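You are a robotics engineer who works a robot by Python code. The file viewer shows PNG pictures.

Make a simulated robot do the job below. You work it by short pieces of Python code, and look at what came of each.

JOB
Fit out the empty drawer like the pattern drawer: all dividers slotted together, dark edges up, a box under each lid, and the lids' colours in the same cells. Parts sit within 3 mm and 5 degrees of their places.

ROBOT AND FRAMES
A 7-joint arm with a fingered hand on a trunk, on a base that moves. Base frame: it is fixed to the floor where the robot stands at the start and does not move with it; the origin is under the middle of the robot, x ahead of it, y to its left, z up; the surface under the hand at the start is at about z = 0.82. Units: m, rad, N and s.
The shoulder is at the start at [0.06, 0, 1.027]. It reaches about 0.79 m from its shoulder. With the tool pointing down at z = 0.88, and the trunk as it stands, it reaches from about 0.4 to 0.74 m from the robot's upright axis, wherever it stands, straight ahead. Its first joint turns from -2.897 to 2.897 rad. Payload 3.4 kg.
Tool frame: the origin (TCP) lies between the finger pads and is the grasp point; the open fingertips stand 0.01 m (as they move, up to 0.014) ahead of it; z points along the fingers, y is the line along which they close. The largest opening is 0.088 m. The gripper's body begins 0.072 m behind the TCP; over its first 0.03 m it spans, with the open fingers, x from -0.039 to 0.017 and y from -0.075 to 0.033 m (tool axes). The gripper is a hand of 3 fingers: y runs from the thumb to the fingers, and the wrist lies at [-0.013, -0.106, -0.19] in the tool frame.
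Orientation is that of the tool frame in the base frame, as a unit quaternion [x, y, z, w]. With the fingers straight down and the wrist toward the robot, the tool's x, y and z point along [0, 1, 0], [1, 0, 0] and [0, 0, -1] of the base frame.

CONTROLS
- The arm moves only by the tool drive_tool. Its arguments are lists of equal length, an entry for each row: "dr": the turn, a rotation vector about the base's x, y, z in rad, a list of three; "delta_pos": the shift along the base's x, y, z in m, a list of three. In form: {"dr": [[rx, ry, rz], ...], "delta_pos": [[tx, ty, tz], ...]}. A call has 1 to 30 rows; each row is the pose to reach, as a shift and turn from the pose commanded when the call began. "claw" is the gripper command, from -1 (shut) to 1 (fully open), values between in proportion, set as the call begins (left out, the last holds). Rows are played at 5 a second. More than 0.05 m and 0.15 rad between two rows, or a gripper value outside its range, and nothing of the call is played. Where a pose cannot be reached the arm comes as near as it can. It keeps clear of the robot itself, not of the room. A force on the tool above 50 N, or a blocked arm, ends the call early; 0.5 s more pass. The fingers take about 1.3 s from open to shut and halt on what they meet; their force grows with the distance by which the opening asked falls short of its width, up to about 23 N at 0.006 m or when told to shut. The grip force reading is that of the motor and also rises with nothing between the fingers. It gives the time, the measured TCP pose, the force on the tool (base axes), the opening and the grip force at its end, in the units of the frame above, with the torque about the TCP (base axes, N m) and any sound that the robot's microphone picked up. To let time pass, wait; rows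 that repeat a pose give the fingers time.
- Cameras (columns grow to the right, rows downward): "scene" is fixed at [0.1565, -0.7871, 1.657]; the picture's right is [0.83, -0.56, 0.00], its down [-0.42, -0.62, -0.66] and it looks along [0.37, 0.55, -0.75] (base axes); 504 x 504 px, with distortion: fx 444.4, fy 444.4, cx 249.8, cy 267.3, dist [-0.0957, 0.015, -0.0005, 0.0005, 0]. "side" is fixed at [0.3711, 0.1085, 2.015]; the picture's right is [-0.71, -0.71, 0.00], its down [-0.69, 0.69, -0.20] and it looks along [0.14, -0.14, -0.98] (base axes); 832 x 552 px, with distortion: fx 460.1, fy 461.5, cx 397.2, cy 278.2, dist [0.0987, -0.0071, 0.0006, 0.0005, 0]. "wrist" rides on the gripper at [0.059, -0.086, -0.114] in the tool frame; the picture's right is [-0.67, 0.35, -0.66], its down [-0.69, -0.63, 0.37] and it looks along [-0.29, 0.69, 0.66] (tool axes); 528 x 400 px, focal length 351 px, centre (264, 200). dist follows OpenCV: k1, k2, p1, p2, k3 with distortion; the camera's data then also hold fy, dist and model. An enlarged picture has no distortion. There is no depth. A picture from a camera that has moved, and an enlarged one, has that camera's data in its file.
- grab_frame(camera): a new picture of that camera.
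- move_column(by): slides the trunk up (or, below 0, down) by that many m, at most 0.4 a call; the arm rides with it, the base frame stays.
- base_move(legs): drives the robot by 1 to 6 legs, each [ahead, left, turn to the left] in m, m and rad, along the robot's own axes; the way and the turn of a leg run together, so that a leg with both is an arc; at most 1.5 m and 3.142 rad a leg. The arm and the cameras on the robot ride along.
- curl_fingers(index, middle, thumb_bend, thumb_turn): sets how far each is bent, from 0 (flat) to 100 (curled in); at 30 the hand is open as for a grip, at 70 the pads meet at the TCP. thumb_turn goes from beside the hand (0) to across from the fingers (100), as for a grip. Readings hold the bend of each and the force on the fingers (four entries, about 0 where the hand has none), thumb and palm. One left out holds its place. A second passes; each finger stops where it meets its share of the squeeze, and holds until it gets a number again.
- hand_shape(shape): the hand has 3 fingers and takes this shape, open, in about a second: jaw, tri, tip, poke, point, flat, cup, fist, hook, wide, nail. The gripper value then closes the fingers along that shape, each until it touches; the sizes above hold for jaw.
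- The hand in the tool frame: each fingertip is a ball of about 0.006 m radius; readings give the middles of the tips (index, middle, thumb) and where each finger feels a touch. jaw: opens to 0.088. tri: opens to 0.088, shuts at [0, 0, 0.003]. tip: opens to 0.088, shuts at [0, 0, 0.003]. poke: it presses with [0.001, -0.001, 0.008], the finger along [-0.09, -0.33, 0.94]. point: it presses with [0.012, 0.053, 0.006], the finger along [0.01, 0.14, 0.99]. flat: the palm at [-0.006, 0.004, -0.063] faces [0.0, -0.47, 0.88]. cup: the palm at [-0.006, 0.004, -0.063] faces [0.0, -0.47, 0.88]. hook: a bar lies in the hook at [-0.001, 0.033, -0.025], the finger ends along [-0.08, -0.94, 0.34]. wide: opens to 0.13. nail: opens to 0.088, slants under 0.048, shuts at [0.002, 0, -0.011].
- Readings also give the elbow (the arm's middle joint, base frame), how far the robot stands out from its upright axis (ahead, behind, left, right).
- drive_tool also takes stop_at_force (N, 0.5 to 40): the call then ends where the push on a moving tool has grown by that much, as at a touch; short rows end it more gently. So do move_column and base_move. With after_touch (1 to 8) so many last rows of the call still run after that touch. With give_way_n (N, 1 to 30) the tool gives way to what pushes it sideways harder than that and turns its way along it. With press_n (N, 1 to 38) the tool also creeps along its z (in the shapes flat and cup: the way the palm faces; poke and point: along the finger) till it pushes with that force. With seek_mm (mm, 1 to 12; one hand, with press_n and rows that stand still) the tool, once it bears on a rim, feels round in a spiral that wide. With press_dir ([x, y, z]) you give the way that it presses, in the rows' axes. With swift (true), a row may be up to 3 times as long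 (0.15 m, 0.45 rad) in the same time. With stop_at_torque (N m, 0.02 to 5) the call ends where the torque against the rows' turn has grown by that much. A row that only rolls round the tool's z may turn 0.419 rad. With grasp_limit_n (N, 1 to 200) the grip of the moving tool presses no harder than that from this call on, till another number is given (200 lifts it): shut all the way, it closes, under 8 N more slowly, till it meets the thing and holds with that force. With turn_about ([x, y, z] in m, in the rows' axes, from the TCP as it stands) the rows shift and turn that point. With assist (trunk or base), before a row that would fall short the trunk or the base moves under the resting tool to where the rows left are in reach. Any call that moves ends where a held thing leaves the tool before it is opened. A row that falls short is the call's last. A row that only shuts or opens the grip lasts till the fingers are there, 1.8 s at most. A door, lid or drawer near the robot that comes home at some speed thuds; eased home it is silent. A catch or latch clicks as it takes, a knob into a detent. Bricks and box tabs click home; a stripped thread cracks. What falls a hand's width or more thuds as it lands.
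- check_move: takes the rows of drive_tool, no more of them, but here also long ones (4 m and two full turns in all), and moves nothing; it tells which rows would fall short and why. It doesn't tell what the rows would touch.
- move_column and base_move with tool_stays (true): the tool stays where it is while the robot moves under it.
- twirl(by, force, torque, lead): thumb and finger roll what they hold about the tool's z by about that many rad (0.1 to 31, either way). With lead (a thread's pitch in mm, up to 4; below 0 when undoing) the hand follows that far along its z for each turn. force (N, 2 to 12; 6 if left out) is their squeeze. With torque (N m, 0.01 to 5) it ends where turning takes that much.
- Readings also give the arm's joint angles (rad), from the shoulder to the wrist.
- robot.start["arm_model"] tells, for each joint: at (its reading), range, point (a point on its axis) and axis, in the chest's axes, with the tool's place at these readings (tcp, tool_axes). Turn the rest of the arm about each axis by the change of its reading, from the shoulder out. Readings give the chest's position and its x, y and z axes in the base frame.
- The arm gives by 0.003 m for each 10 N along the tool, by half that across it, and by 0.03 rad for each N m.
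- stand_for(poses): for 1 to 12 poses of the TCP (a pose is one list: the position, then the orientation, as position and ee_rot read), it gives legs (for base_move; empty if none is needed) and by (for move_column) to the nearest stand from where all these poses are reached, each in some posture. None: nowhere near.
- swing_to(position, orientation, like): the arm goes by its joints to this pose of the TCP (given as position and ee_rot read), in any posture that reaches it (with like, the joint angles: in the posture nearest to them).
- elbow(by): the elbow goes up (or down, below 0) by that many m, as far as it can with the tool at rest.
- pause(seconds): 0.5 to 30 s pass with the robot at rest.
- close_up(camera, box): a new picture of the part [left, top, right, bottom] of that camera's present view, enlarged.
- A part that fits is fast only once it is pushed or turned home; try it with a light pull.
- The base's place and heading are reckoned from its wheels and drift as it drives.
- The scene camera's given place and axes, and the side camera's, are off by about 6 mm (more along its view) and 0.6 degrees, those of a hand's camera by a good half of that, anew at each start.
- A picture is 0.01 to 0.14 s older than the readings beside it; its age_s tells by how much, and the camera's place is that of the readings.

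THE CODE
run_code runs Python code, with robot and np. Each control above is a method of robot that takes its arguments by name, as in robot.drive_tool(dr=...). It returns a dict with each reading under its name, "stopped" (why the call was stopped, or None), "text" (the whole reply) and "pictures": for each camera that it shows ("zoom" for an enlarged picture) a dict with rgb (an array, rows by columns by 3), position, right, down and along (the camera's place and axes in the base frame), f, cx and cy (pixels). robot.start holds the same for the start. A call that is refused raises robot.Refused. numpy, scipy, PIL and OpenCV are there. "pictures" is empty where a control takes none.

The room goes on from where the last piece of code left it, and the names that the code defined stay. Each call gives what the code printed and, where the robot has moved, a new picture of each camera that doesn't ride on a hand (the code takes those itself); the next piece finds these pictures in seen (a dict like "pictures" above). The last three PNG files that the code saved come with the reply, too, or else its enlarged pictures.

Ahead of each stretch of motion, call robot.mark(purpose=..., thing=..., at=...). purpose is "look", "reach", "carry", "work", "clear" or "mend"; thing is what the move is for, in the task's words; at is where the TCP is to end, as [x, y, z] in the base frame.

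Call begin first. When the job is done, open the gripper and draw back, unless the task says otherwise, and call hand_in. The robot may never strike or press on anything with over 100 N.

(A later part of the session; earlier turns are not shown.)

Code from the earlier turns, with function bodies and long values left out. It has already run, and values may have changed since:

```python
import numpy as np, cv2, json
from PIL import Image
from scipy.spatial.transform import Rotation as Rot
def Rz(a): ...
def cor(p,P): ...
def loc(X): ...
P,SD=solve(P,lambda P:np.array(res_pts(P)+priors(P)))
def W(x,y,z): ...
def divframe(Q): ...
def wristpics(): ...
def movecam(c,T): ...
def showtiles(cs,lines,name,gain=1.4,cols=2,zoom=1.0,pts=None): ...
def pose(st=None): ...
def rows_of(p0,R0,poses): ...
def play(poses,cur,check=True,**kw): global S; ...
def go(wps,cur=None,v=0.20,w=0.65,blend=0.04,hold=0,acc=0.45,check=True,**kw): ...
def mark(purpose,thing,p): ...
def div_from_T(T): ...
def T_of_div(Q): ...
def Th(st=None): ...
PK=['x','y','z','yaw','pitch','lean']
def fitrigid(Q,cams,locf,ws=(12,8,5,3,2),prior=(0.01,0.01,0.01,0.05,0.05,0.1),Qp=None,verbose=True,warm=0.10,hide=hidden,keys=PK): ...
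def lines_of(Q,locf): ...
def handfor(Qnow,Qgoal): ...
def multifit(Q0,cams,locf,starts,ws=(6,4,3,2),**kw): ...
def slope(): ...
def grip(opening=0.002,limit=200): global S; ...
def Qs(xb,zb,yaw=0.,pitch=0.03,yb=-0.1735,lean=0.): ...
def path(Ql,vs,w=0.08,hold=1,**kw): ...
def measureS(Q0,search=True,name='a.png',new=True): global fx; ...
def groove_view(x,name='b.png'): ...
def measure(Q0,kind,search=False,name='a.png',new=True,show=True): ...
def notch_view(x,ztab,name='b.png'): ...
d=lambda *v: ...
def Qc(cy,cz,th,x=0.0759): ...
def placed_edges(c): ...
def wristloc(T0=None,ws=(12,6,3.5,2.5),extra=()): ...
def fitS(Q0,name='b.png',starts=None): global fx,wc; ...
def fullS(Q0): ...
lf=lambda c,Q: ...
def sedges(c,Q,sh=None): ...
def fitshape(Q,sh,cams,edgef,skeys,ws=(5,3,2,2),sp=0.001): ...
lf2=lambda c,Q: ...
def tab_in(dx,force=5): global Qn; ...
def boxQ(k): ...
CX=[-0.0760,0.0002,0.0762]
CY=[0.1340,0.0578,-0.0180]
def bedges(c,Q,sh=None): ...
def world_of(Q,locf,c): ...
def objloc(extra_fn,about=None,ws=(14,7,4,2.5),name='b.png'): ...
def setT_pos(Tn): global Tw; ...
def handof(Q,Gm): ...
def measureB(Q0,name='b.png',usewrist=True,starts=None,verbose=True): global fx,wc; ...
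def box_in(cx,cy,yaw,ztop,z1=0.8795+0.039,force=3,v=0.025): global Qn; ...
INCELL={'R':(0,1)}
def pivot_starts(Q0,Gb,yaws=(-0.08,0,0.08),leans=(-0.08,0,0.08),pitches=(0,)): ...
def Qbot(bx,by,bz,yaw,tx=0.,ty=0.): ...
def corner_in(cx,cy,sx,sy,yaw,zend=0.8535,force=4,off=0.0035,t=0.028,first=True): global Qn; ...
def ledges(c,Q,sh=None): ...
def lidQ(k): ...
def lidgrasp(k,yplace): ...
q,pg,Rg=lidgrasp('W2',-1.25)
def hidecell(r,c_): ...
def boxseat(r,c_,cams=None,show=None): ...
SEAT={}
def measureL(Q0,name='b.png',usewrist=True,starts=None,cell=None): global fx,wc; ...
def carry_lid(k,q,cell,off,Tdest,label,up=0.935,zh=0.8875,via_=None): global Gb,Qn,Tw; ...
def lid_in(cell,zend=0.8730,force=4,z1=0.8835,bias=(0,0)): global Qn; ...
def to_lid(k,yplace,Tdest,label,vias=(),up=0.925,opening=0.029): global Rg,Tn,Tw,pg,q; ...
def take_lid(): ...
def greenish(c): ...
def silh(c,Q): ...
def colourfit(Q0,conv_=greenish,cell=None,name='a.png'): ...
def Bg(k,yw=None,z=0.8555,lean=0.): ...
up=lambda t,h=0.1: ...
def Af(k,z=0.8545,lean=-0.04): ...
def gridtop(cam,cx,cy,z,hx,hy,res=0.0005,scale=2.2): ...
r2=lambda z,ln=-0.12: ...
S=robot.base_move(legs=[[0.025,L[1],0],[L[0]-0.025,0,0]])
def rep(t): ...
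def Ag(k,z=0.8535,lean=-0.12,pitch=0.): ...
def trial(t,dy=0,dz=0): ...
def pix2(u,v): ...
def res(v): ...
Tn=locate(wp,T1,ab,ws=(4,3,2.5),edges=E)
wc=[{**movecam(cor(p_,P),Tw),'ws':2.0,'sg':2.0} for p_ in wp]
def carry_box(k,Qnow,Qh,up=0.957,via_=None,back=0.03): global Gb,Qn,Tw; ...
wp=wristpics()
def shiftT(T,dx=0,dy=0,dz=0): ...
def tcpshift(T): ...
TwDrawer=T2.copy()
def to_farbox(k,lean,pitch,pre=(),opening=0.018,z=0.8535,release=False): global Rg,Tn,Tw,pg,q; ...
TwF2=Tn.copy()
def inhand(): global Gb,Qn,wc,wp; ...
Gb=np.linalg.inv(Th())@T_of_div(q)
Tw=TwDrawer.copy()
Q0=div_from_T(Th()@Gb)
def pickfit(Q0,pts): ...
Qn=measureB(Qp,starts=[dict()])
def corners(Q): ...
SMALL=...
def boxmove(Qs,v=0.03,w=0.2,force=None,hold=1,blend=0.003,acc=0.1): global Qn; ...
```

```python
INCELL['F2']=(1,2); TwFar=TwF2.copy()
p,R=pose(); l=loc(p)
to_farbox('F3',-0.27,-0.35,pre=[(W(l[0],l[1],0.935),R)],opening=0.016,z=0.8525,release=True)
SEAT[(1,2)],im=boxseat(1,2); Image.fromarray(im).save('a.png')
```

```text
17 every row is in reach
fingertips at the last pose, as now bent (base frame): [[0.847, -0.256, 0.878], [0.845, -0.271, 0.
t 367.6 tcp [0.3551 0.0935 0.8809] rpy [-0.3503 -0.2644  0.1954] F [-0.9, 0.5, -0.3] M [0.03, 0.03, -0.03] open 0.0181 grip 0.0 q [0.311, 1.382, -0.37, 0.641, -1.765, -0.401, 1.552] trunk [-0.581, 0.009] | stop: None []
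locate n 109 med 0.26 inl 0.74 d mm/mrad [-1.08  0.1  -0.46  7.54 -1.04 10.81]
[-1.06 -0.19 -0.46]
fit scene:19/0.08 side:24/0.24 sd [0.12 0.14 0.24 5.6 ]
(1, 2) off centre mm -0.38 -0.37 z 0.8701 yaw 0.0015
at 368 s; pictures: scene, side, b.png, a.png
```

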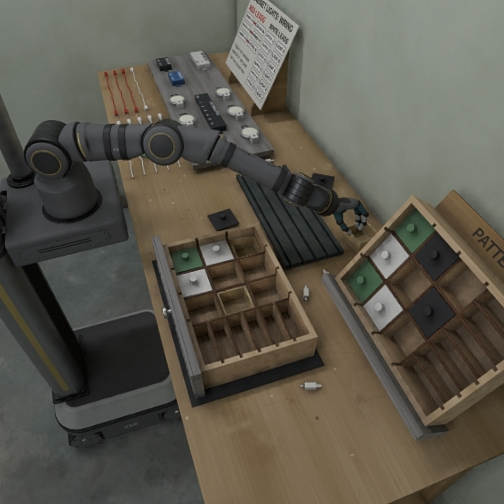

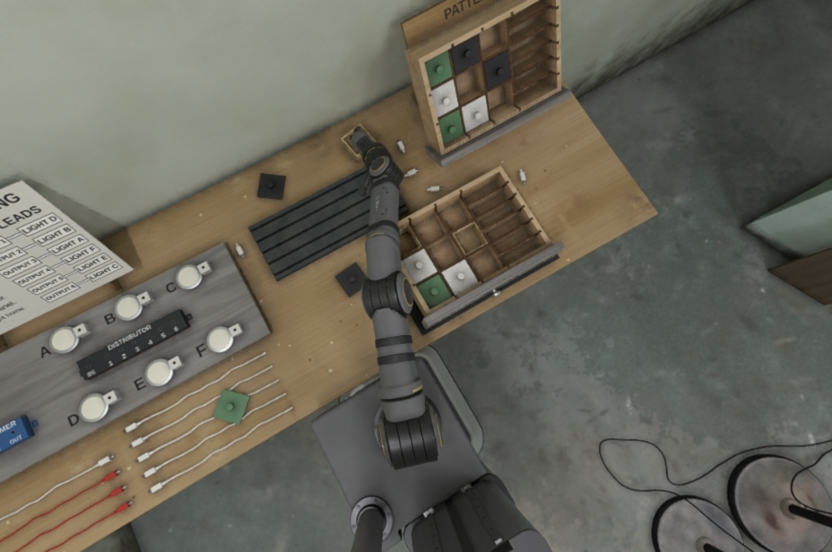

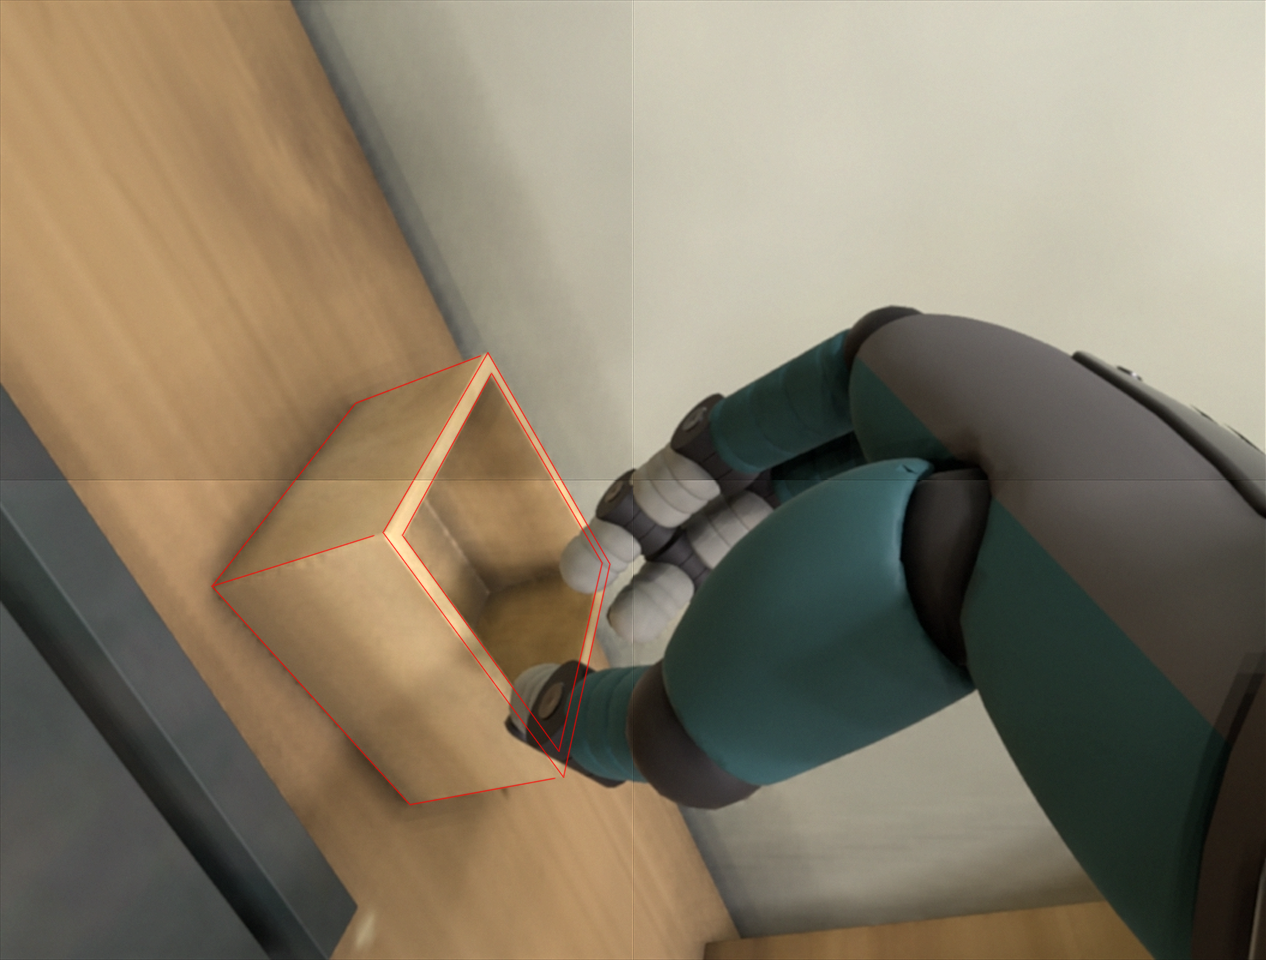

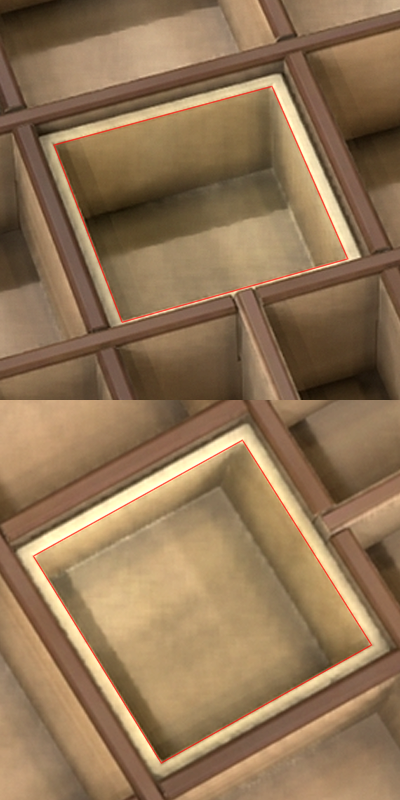

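```python
TwF3=Tn.copy(); setT_pos(Tn); pg=pg+d(0.0005,0,0.0003); print(loc(pose()[0]),loc(pg))
go([(pg,Rg)],v=0.07,acc=0.25)
grip(0.0001,limit=200); print(S['touch'],slope())
def inhand(yaws=(-0.2,-0.1,0,0.1,0.2)):
    global wp,wc,Gb,Qn
    wp=wristpics(); wc=[{**movecam(cor(p_,P),Tw),'ws':2.0,'sg':2.0} for p_ in wp]
    st=[]
    for a in yaws:
        for b in (-0.1,0,0.1):
            T=T_of_div(q); Rr=np.eye(4); Rr[:3,:3]=Rz(a)@Rot.from_rotvec(Rz(q['yaw'])@d(0,b,0)).as_matrix(); pv=pose()[0]; Rr[:3,3]=pv-Rr[:3,:3]@pv
            Z=div_from_T(Rr@T); st.append({k:Z[k]-q[k] for k in PK})
    Qn=multifit(q,wc,bedges,st,ws=(6,4,2.5),prior=(0.02,0.02,0.004,0.5,0.1,0.1))
    Qn=fitrigid(Qn,wc,bedges,ws=(2,),prior=(0.005,0.005,0.004,0.1,0.1,0.1))
    print({k:round(float(v),4) for k,v in q.items()},'\n',{k:round(float(v),4) for k,v in Qn.items()})
    showtiles(wc,lambda c:lines_of(Qn,bedges)(c),'b.png',gain=1.6,zoom=1.0)
inhand()
```

```text
[0.3546 0.0925 0.8813] [0.3552 0.0937 0.8528]
t 368.8 tcp [0.3535 0.095  0.8526] rpy [-0.3498 -0.264   0.1967] F [0.2, 0.5, 1.2] M [0.0, -0.01, 0.03] open 0.0181 grip 0.0 q [0.325, 1.475, -0.363, 0.557, -1.749, -0.38, 1.543] trunk [-0.581, 0.009] | stop: None []
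t 370.3 tcp [0.3536 0.0948 0.8528] rpy [-0.3512 -0.2658  0.1957] F [-1.0, 0.3, -0.6] M [0.0, 0.0, -0.03] open 0.0008 grip 23.2 q [0.325, 1.475, -0.363, 0.557, -1.749, -0.38, 1.543] trunk [-0.581, 0.009] | stop: None ['mean force: [-0.2, -0.05, 0.34]', 'touch: [[0.0031, 0.0028, 0.0022], [-0.0079, 0.0028, 0.0027], [0.0001, -0.002, 0.0032]]']
[11.6, 6.1, 0.1, 0.1, 17.5, 0.1] [[0.0039, 0.0048, 0.0033], [-0.009, 0.0052, 0.0032], [-0.0013, -0.0054, 0.0019]] [70.0, 70.0, 71.0, 100.0]
[[0.0031, 0.0028, 0.0022], [-0.0079, 0.0028, 0.0027], [0.0001, -0.002, 0.0032]] 0.0
scores [197, 197, 197, 124, 123, 121, 121, 118, 117, 116, 100, 92, 91, 86, 72]
fit wrist:43/0.14 wrist:6/0.40 wrist:78/0.11 wrist:5/0.07 sd [0.32 0.15 0.27 1.95 5.06 6.83]
{'x': 0.3867, 'y': 0.0985, 'z': 0.8591, 'yaw': 0.1949, 'pitch': 0.0, 'lean': 0.0} 
 {'x': 0.3858, 'y': 0.093, 'z': 0.8619, 'yaw': 0.094, 'pitch': 0.0156, 'lean': -0.0653}
at 370 s; pictures: scene, side, b.png
```

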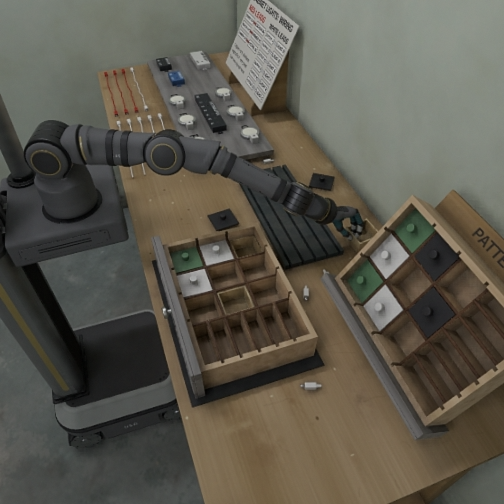

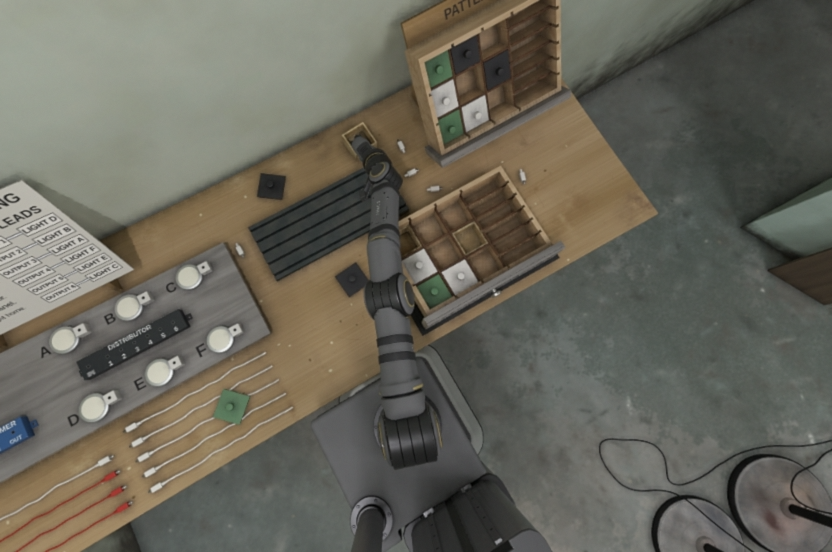

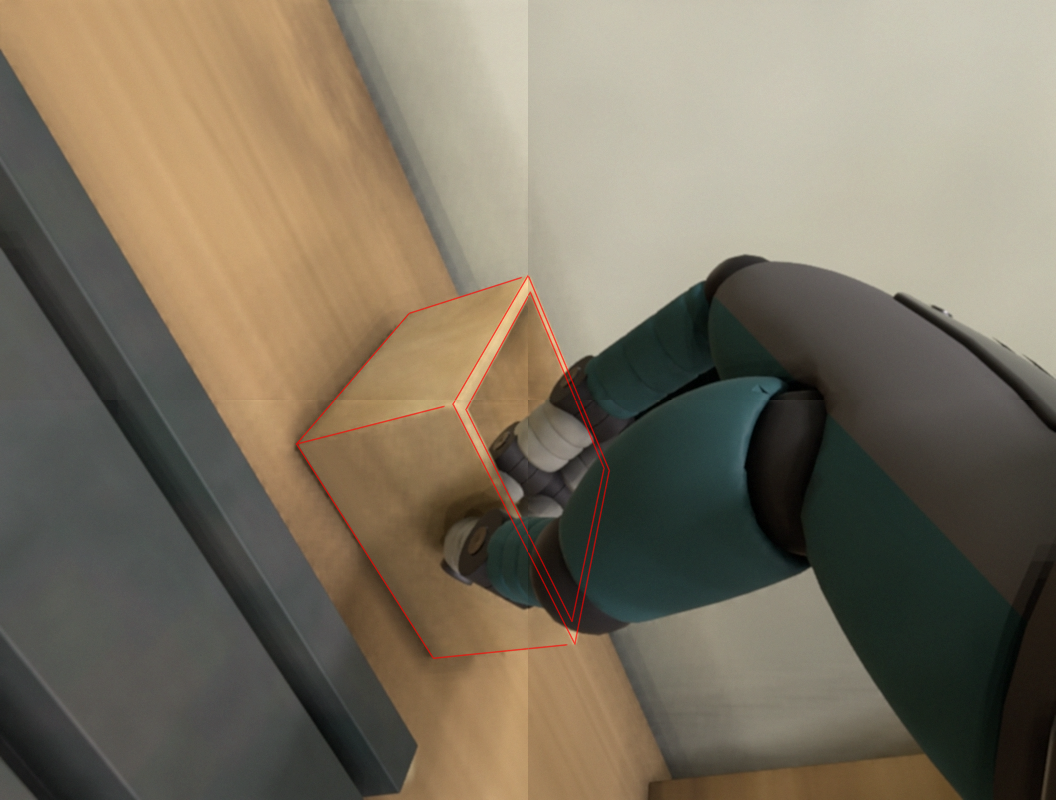

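```python
Qh=Qbot(CX[2]-0.007,CY[1]+0.002,0.909,-np.pi/2,-0.028,-0.06); print(Qh)
ps,cur,tgt=carry_box('F3',Qn,Qh,up=0.957)
print(robot.check_move(**rows_of(*cur,ps[:30]))['text'])
mark('carry','box',tgt[0]+d(0.007,-0.002,-0.055))
play(ps,cur); Tw=TwDrawer.copy(); print(S['finger forces'],S['touch'])
Q0=div_from_T(Th()@Gb); print({k:round(float(v),4) for k,v in Q0.items()})
Qn=measureB(Q0,starts=pivot_starts(Q0,Gb,yaws=(-0.1,-0.05,0,0.05,0.1),leans=(-0.08,0,0.08)))
```

```text
{'x': np.float64(0.06810879771312114), 'y': np.float64(0.057461709385259706), 'z': np.float64(0.9479145432270524), 'pitch': np.float64(0.028033643162971633), 'lean': np.float64(0.05999214900357375), 'yaw': np.float64(-1.569955120209361)}
target [0.0724 0.0894 0.943 ] 21 would fall short: row 13, 14, 15, 16, 17, 18, 19, 20, 21 (row 13: joint 7 at its end (1 is at the shoulder); short by 0.02 m and 0.122 rad; another posture of the arm reaches the last pose; with assis
would fall short: row 13, 14, 15, 16, 17, 18, 19, 20, 21 (row 13: joint 7 at its end (1 is at the shoulder); short by 0.02 m and 0.122 rad; another posture of the arm reaches the last pose; with assist the robot looks for a place from which the rows are in reach)
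fingertips at the last pose, as now bent (base frame): [[0.572, -0.196, 0.941], [0.561, -0.193, 0.945], [0.571, -0.185, 0.942]]
Traceback (most recent call last):
  File "code195", line 5, in <module>
    play(ps,cur); Tw=TwDrawer.copy(); print(S['finger forces'],S['touch'])
    ~~~~^^^^^^^^
  File "code20", line 44, in play
    if not c.startswith('every'): raise RuntimeError(c)
                                  ^^^^^^^^^^^^^^^^^^^^^
RuntimeError: would fall short: row 13, 14, 15, 16, 17, 18, 19, 20, 21 (row 13: joint 7 at its end (1 is at the shoulder); short by 0.02 m and 0.122 rad; another posture of the arm reaches the last pose; with assist the robot looks for a place from which the rows are in reach)
fingertips at the last pose, as now bent (base frame): [[0.572, -0.196, 0.941], [0.561, -0.193, 0.945], [0.571, -0.185, 0.942]]
at 370 s; pictures: scene, side
```

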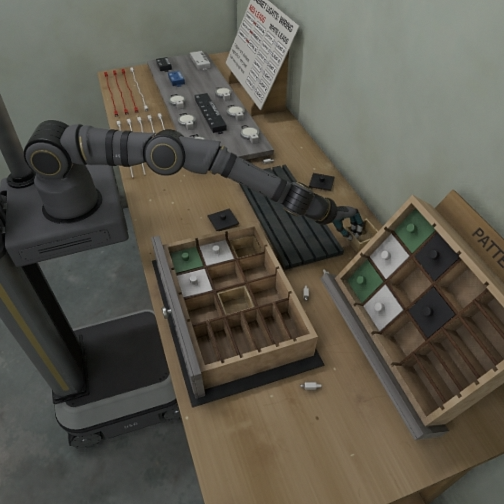

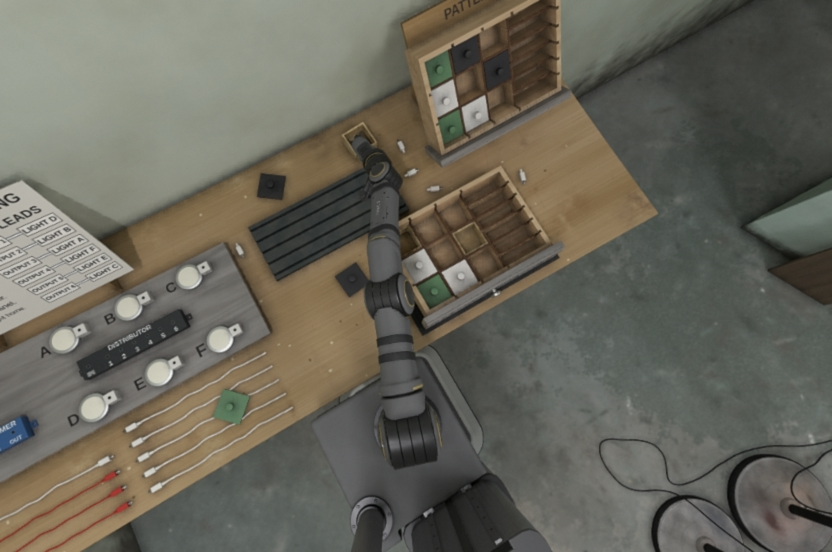

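```python
Qh=Qbot(CX[2]-0.007,CY[1]+0.002,0.909,0.,-0.028,-0.06); print(Qh)
ps,cur,tgt=carry_box('F3',Qn,Qh,up=0.957)
mark('carry','box',tgt[0]+d(0.007,-0.002,-0.055))
play(ps,cur); Tw=TwDrawer.copy(); print(S['finger forces'],S['touch'])
Q0=div_from_T(Th()@Gb); print({k:round(float(v),4) for k,v in Q0.items()})
Qn=measureB(Q0,starts=pivot_starts(Q0,Gb,yaws=(-0.1,-0.05,0,0.05,0.1),leans=(-0.08,0,0.08))); print(corners(Qn))
```

```text
{'x': np.float64(0.06810879771312114), 'y': np.float64(0.057461709385259706), 'z': np.float64(0.9479145432270524), 'pitch': np.float64(0.06001567362212348), 'lean': np.float64(-0.0279831977585574), 'yaw': np.float64(-0.0008400221357302805)}
target [0.0352 0.0617 0.9403] 16 every row is in reach
fingertips at the last pose, as now bent (base frame): [[0.535, -0.206, 0.939], [0.531, -0.217, 0.942], [0.523, -0.206, 0.938]]
t 373.8 tcp [0.0364 0.0619 0.9404] rpy [-0.3016 -0.24    0.0858] F [-0.4, 1.0, -0.2] M [0.01, 0.02, -0.02] open 0.0 grip 23.1 q [0.59, 0.398, -0.354, 2.192, -1.206, -0.693, 0.394] trunk [-0.581, 0.009] | stop: None ['mean force: [0.33, -0.29, 0.06]', 'touch: [[0.0051, 0.0032, 0.0015], [-0.0102, 0.0, 0.0023], [0.002, -0.0023, 0.0018]]']
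[14.5, 6.8, 0.1, 0.0, 21.2, 0.0] [[0.0051, 0.0032, 0.0015], [-0.0102, 0.0, 0.0023], [0.002, -0.0023, 0.0018]]
{'x': 0.0692, 'y': 0.0575, 'z': 0.9482, 'pitch': 0.0616, 'lean': -0.0334, 'yaw': -0.0056}
locate n 225 med 0.26 inl 0.88 d mm/mrad [ 0.17 -2.54 -0.38 -0.92 -6.18  2.12]
scores [720, 720, 720, 720, 720, 720, 720, 720, 544, 528, 480, 409, 403, 387, 384]
fit scene:71/0.31 side:71/0.21 wrist:26/0.10 wrist:10/0.44 wrist:60/0.12 wrist:6/0.43 sd [0.09 0.06 0.1  2.25 2.97 4.  ]
{'x': 0.0672, 'y': 0.054, 'z': 0.9514, 'pitch': 0.0664, 'lean': -0.1241, 'yaw': -0.0981} 
bottom x 0.0355 0.109 y 0.0189 0.0933 z 0.9063 0.9192 centre [0.0722 0.0561 0.9128]
[[0.1028 0.0189 0.9148]
 [0.109  0.0866 0.9192]
 [0.0416 0.0933 0.9108]
 [0.0355 0.0255 0.9063]]
at 374 s; pictures: scene, side, b.png
```

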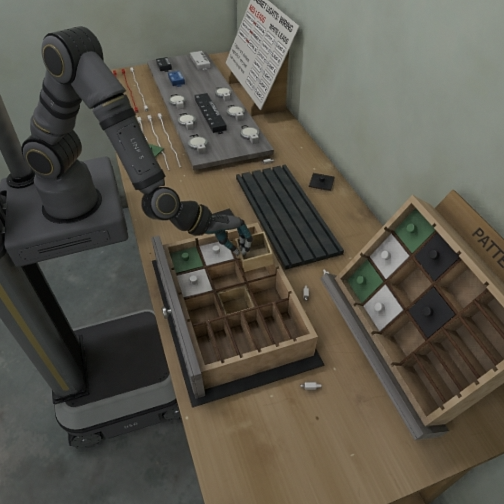

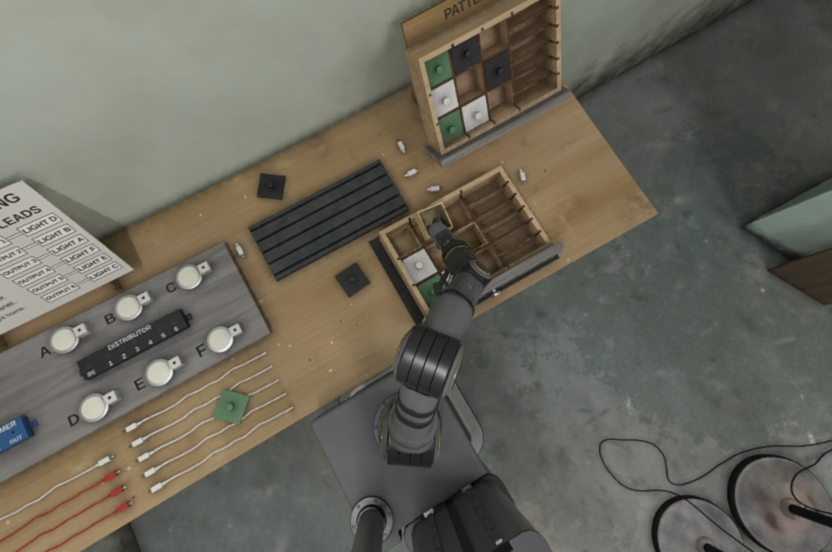

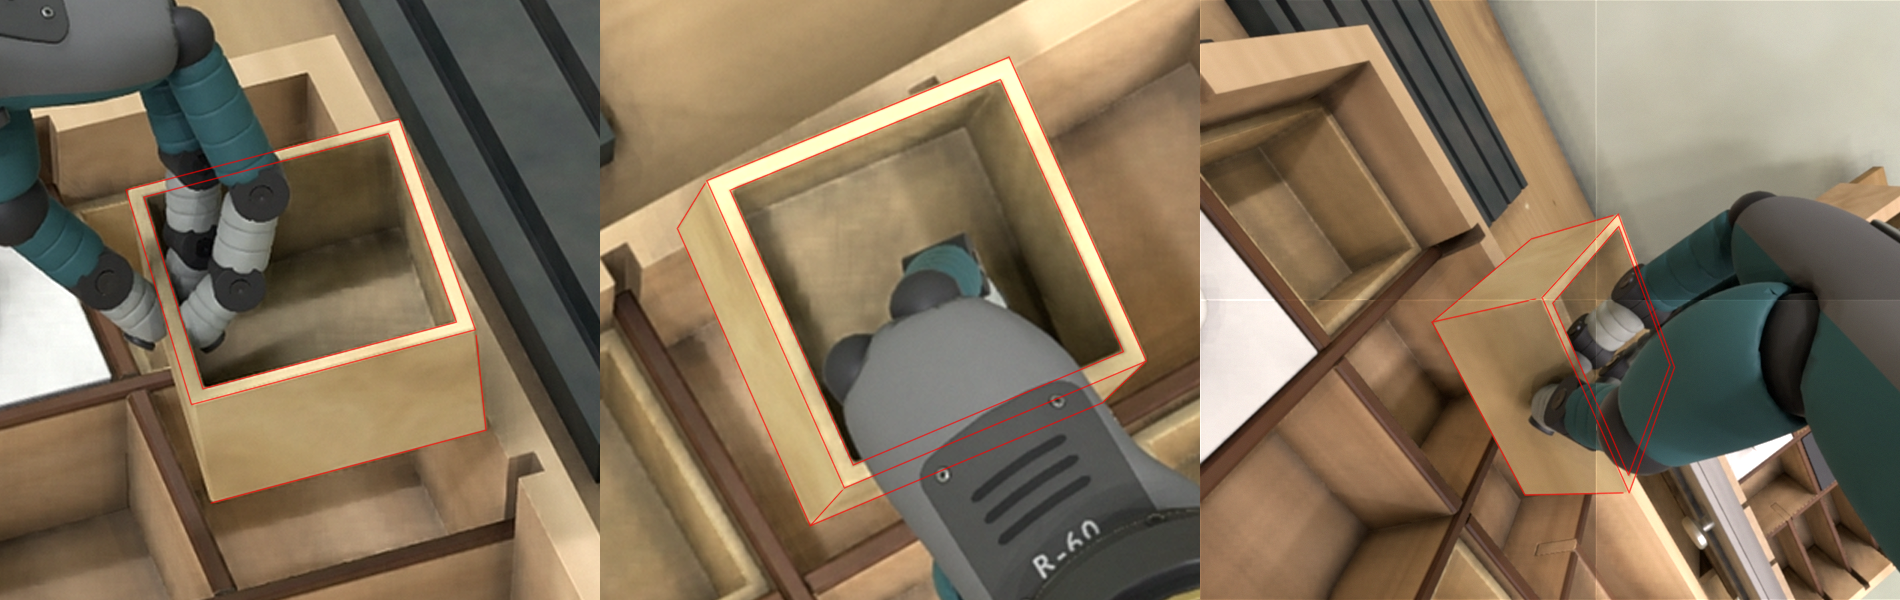

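```python
boxmove([Qbot(CX[2]-0.004,CY[1]+0.0015,0.9055,0.,-0.02,-0.06),Qbot(CX[2]-0.003,CY[1]+0.0015,0.892,0.,-0.02,-0.06),Qbot(CX[2]+0.0001,CY[1]+0.0012,0.8802,0.,-0.02,-0.06)],v=0.03,w=0.22,hold=2,force=4)
```

```text
t 377.3 tcp [0.0428 0.0613 0.9124] rpy [-0.2912 -0.1342  0.1779] F [-1.5, 0.4, -0.4] M [-0.02, -0.01, -0.09] open 0.0 grip 22.4 q [0.583, 0.504, -0.339, 2.087, -1.349, -0.661, 0.466] trunk [-0.581, 0.009] | stop: None ['mean force: [-0.96, 0.11, -0.18]', 'touch: [[0.0049, 0.0018, 0.0019], [-0.0058, 0.0012, 0.002], [-0.0008, -0.0023, 0.0032]]']
locate n 232 med 0.3 inl 0.91 d mm/mrad [ 0.58 -1.42 -0.66 -1.4  -6.64  0.35]
scores [767, 767, 767, 767, 767, 767, 767, 767, 767, 767, 767, 767]
fit scene:93/0.46 side:68/0.19 wrist:35/0.38 wrist:7/0.46 wrist:74/0.43 wrist:6/0.05 sd [0.09 0.07 0.13 3.1  3.58 4.47]
{'x': 0.0758, 'y': 0.0578, 'z': 0.9185, 'pitch': 0.032, 'lean': -0.0004, 'yaw': 0.0316} 
bottom x 0.0406 0.1109 y 0.0239 0.0942 z 0.8784 0.8806 centre [0.0758 0.0591 0.8795]
[[0.1109 0.0261 0.8785]
 [0.1088 0.0942 0.8806]
 [0.0406 0.0921 0.8806]
 [0.0428 0.0239 0.8784]] [13.6, 8.1, 0.0, 0.0, 22.6, 0.1]
at 377 s; pictures: scene, side, b.png
```

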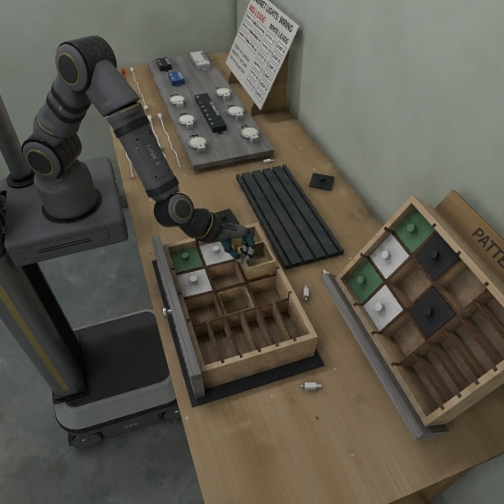

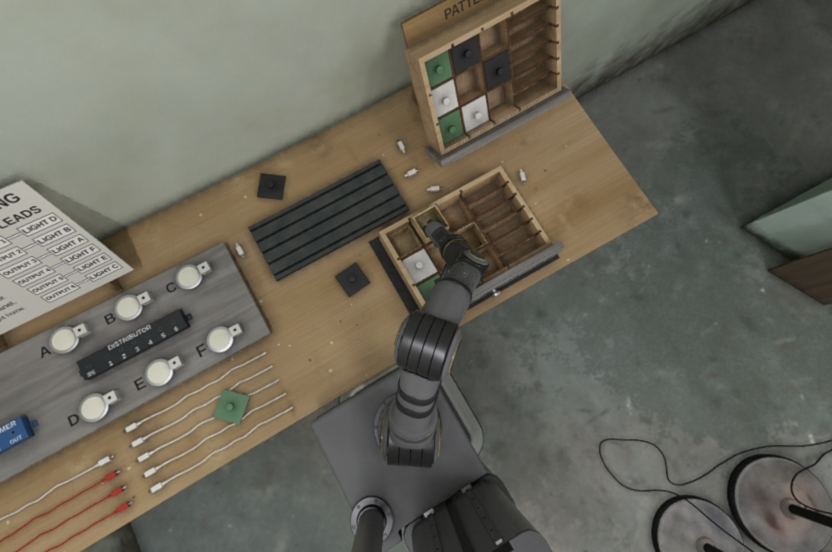

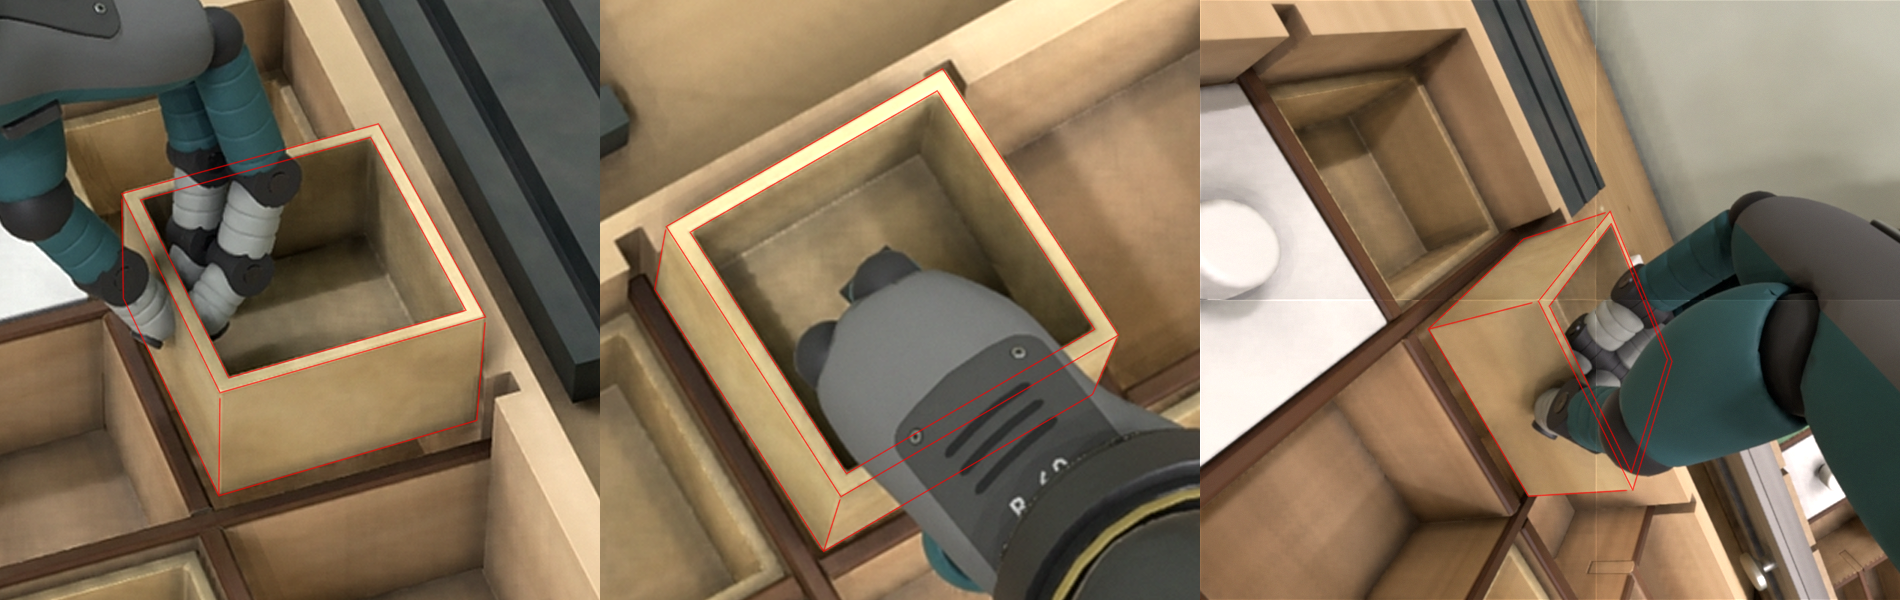

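```python
boxmove([Qbot(CX[2]+0.0003,CY[1]+0.0010,0.8795,0.004,-0.012,-0.052),Qbot(CX[2]+0.0004,CY[1]+0.0008,0.8768,0.002,-0.012,-0.056),Qbot(CX[2]+0.0004,CY[1]-0.0003,0.8763,0.0,-0.012,-0.056)],v=0.014,w=0.08,hold=1,force=3,blend=0.001)
```

```text
t 378.7 tcp [0.0449 0.0615 0.9088] rpy [-0.2688 -0.1453  0.1508] F [-3.2, 1.6, 0.3] M [0.0, 0.03, -0.07] open 0.0 grip 22.6 q [0.59, 0.518, -0.335, 2.08, -1.335, -0.67, 0.487] trunk [-0.581, 0.009] | stop: None ['touch: [[0.005, 0.002, 0.0018], [-0.0094, 0.001, 0.0021], [-0.0009, -0.0024, 0.0027]]']
locate n 197 med 0.5 inl 0.7 d mm/mrad [  1.06  -2.35  -0.93 -10.11 -15.72  -9.46]
scores [728, 728, 728, 728, 728, 728, 728, 728, 728, 727, 727, 727]
fit scene:83/0.26 side:70/0.54 wrist:33/0.13 wrist:6/0.85 wrist:72/0.61 wrist:8/1.08 sd [0.09 0.08 0.13 2.01 3.41 4.26]
{'x': 0.0759, 'y': 0.056, 'z': 0.9159, 'pitch': 0.0522, 'lean': -0.0052, 'yaw': 0.0216} 
bottom x 0.0412 0.1109 y 0.0233 0.0929 z 0.875 0.8789 centre [0.076  0.0581 0.8769]
[[0.1109 0.0248 0.8753]
 [0.1094 0.0929 0.8789]
 [0.0412 0.0914 0.8785]
 [0.0427 0.0233 0.875 ]] [14.0, 6.2, 0.0, 0.0, 23.7, 0.1]
at 379 s; pictures: scene, side, b.png
```

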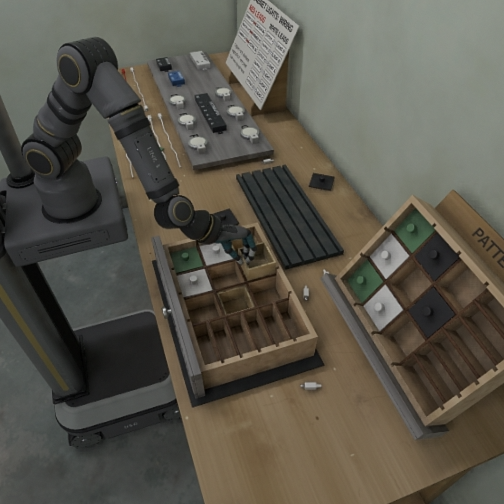

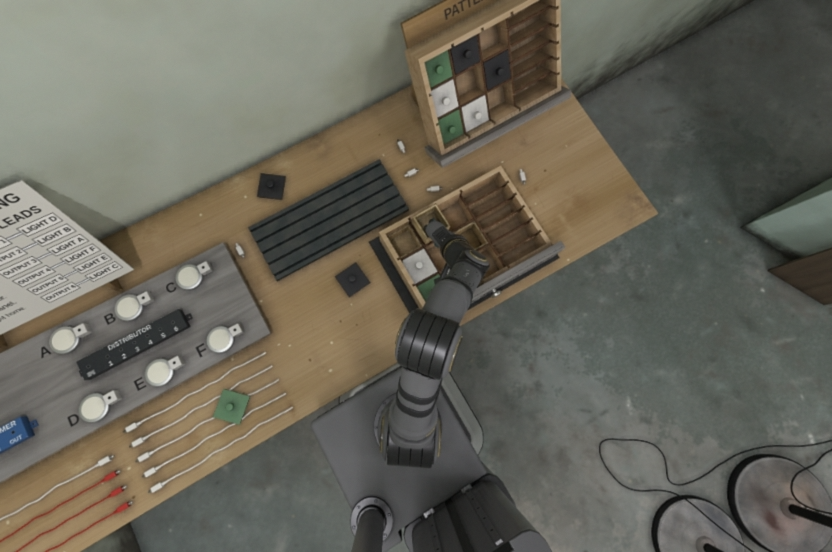

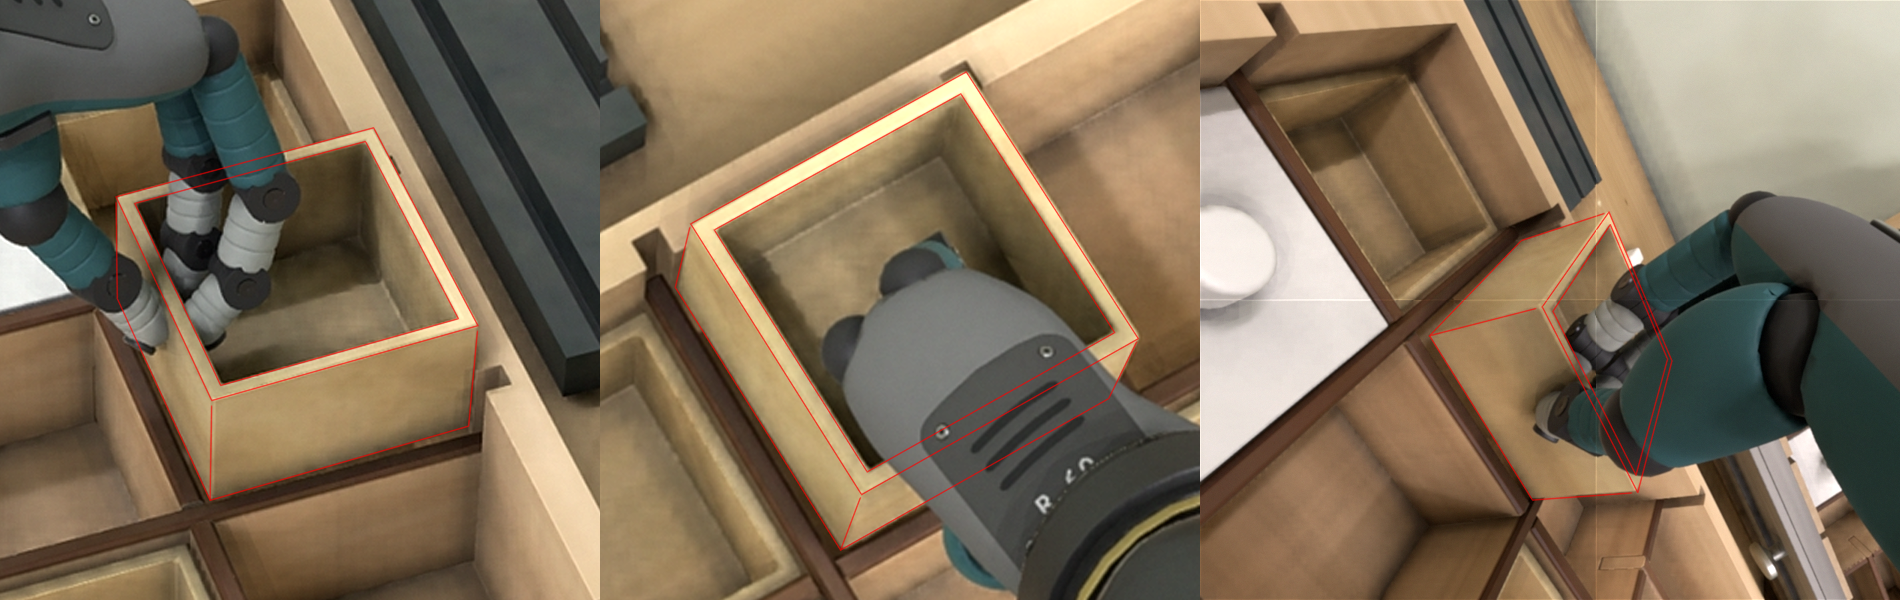

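```python
boxmove([Qbot(0.0760,0.0572,0.8757,-0.004,-0.006,-0.052)],v=0.012,w=0.06,hold=1,force=3)
```

```text
t 379.7 tcp [0.0438 0.0613 0.9062] rpy [-0.2701 -0.1462  0.1251] F [-0.2, 1.8, 1.4] M [0.0, 0.07, -0.05] open 0.0 grip 22.5 q [0.585, 0.517, -0.332, 2.091, -1.295, -0.651, 0.473] trunk [-0.581, 0.009] | stop: None ['touch: [[0.0051, 0.0029, 0.0023], [-0.0102, 0.0004, 0.0021], [-0.0019, -0.0031, 0.0032]]']
locate n 234 med 0.3 inl 0.92 d mm/mrad [-0.33 -1.59 -0.36 -0.59 -3.97  1.5 ]
scores [764, 763, 763, 763, 763, 763, 763, 763, 763, 763, 763, 763]
fit scene:83/0.30 side:71/0.23 wrist:38/0.09 wrist:7/0.47 wrist:72/0.34 wrist:8/0.04 sd [0.08 0.07 0.12 2.27 3.06 3.96]
{'x': 0.0761, 'y': 0.0558, 'z': 0.9146, 'pitch': 0.0383, 'lean': 0.001, 'yaw': 0.0149} 
bottom x 0.0414 0.1106 y 0.0227 0.0919 z 0.8743 0.877 centre [0.076  0.0573 0.8757]
[[0.1106 0.0237 0.8743]
 [0.1096 0.0919 0.8769]
 [0.0414 0.0909 0.877 ]
 [0.0424 0.0227 0.8744]] [13.8, 7.6, 0.1, 0.0, 22.8, 0.0]
at 380 s; pictures: scene, side, b.png
```

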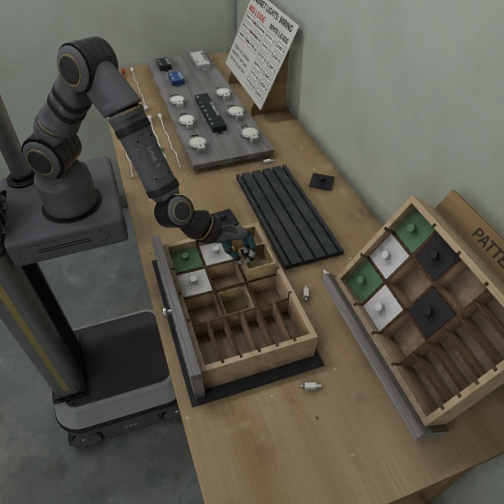

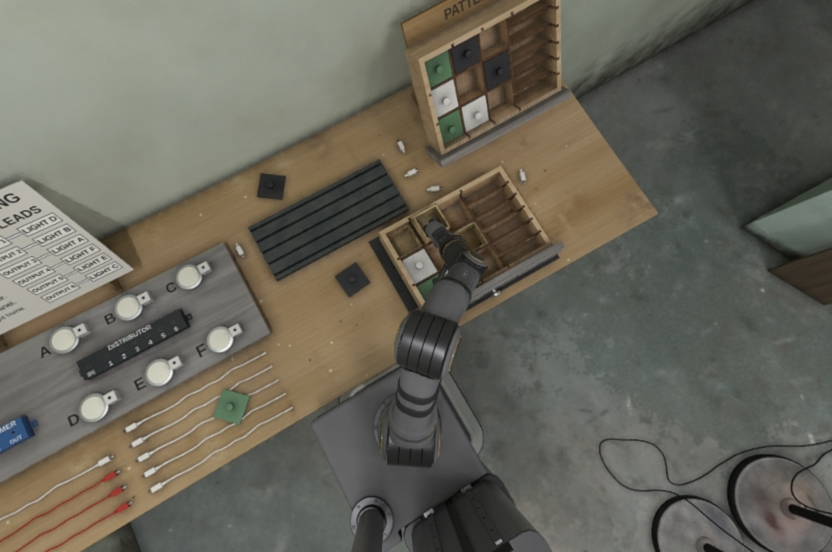

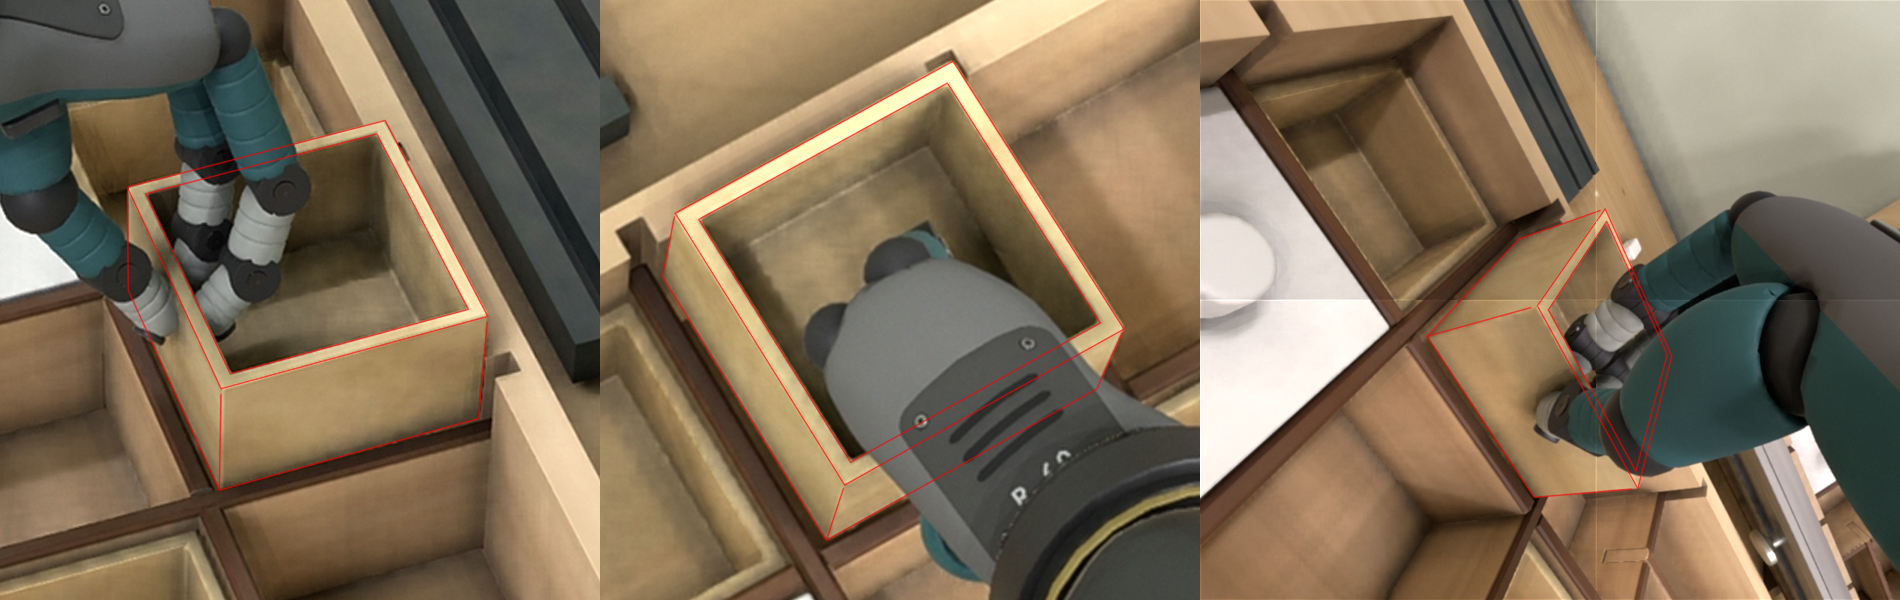

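```python
boxmove([Qbot(0.0762,0.0579,0.8745,0.006,0.,-0.038),Qbot(0.0762,0.0579,0.868,0.003,-0.002,-0.03),Qbot(CX[2],CY[1],0.8562,0.002,-0.003,-0.01)],v=0.02,w=0.1,hold=1,force=3.5,blend=0.001,acc=0.06)
```

```text
t 381.1 tcp [0.0438 0.0617 0.9056] rpy [-0.2702 -0.155   0.1134] F [-0.5, 2.3, 2.4] M [-0.03, 0.06, 0.0] open 0.0 grip 22.5 q [0.583, 0.517, -0.33, 2.101, -1.255, -0.651, 0.44] trunk [-0.581, 0.009] | stop: stopped in row 4: the force on the tool changed by as much as was asked; the commanded pose now lies on the row's line, as far along as the tool got ['touch: [[0.0043, 0.0026, 0.0014], [-0.0102, 0.0014, 0.0023], [-0.0023, -0.0021, 0.0031]]', "stopped in row 4: the force on the tool changed by as much as was asked; the commanded pose now lies on the row's line, as far along as the tool got"]
locate n 225 med 0.27 inl 0.94 d mm/mrad [ 1.37 -1.04 -0.61 -1.04 -4.03  0.52]
scores [769, 769, 769, 769, 769, 768, 768, 768, 768, 768, 768, 768]
fit scene:80/0.30 side:70/0.23 wrist:39/0.05 wrist:8/0.19 wrist:74/0.31 wrist:9/0.06 sd [0.08 0.07 0.11 2.05 2.99 3.69]
{'x': 0.0764, 'y': 0.0569, 'z': 0.9134, 'pitch': 0.0017, 'lean': -0.0001, 'yaw': 0.002} 
bottom x 0.0423 0.1106 y 0.0228 0.0911 z 0.8744 0.8745 centre [0.0764 0.057  0.8744]
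[[0.1106 0.0229 0.8744]
 [0.1105 0.0911 0.8745]
 [0.0423 0.091  0.8745]
 [0.0424 0.0228 0.8744]] [14.6, 7.7, 0.1, 0.0, 22.8, 0.1]
at 381 s; pictures: scene, side, b.png
```

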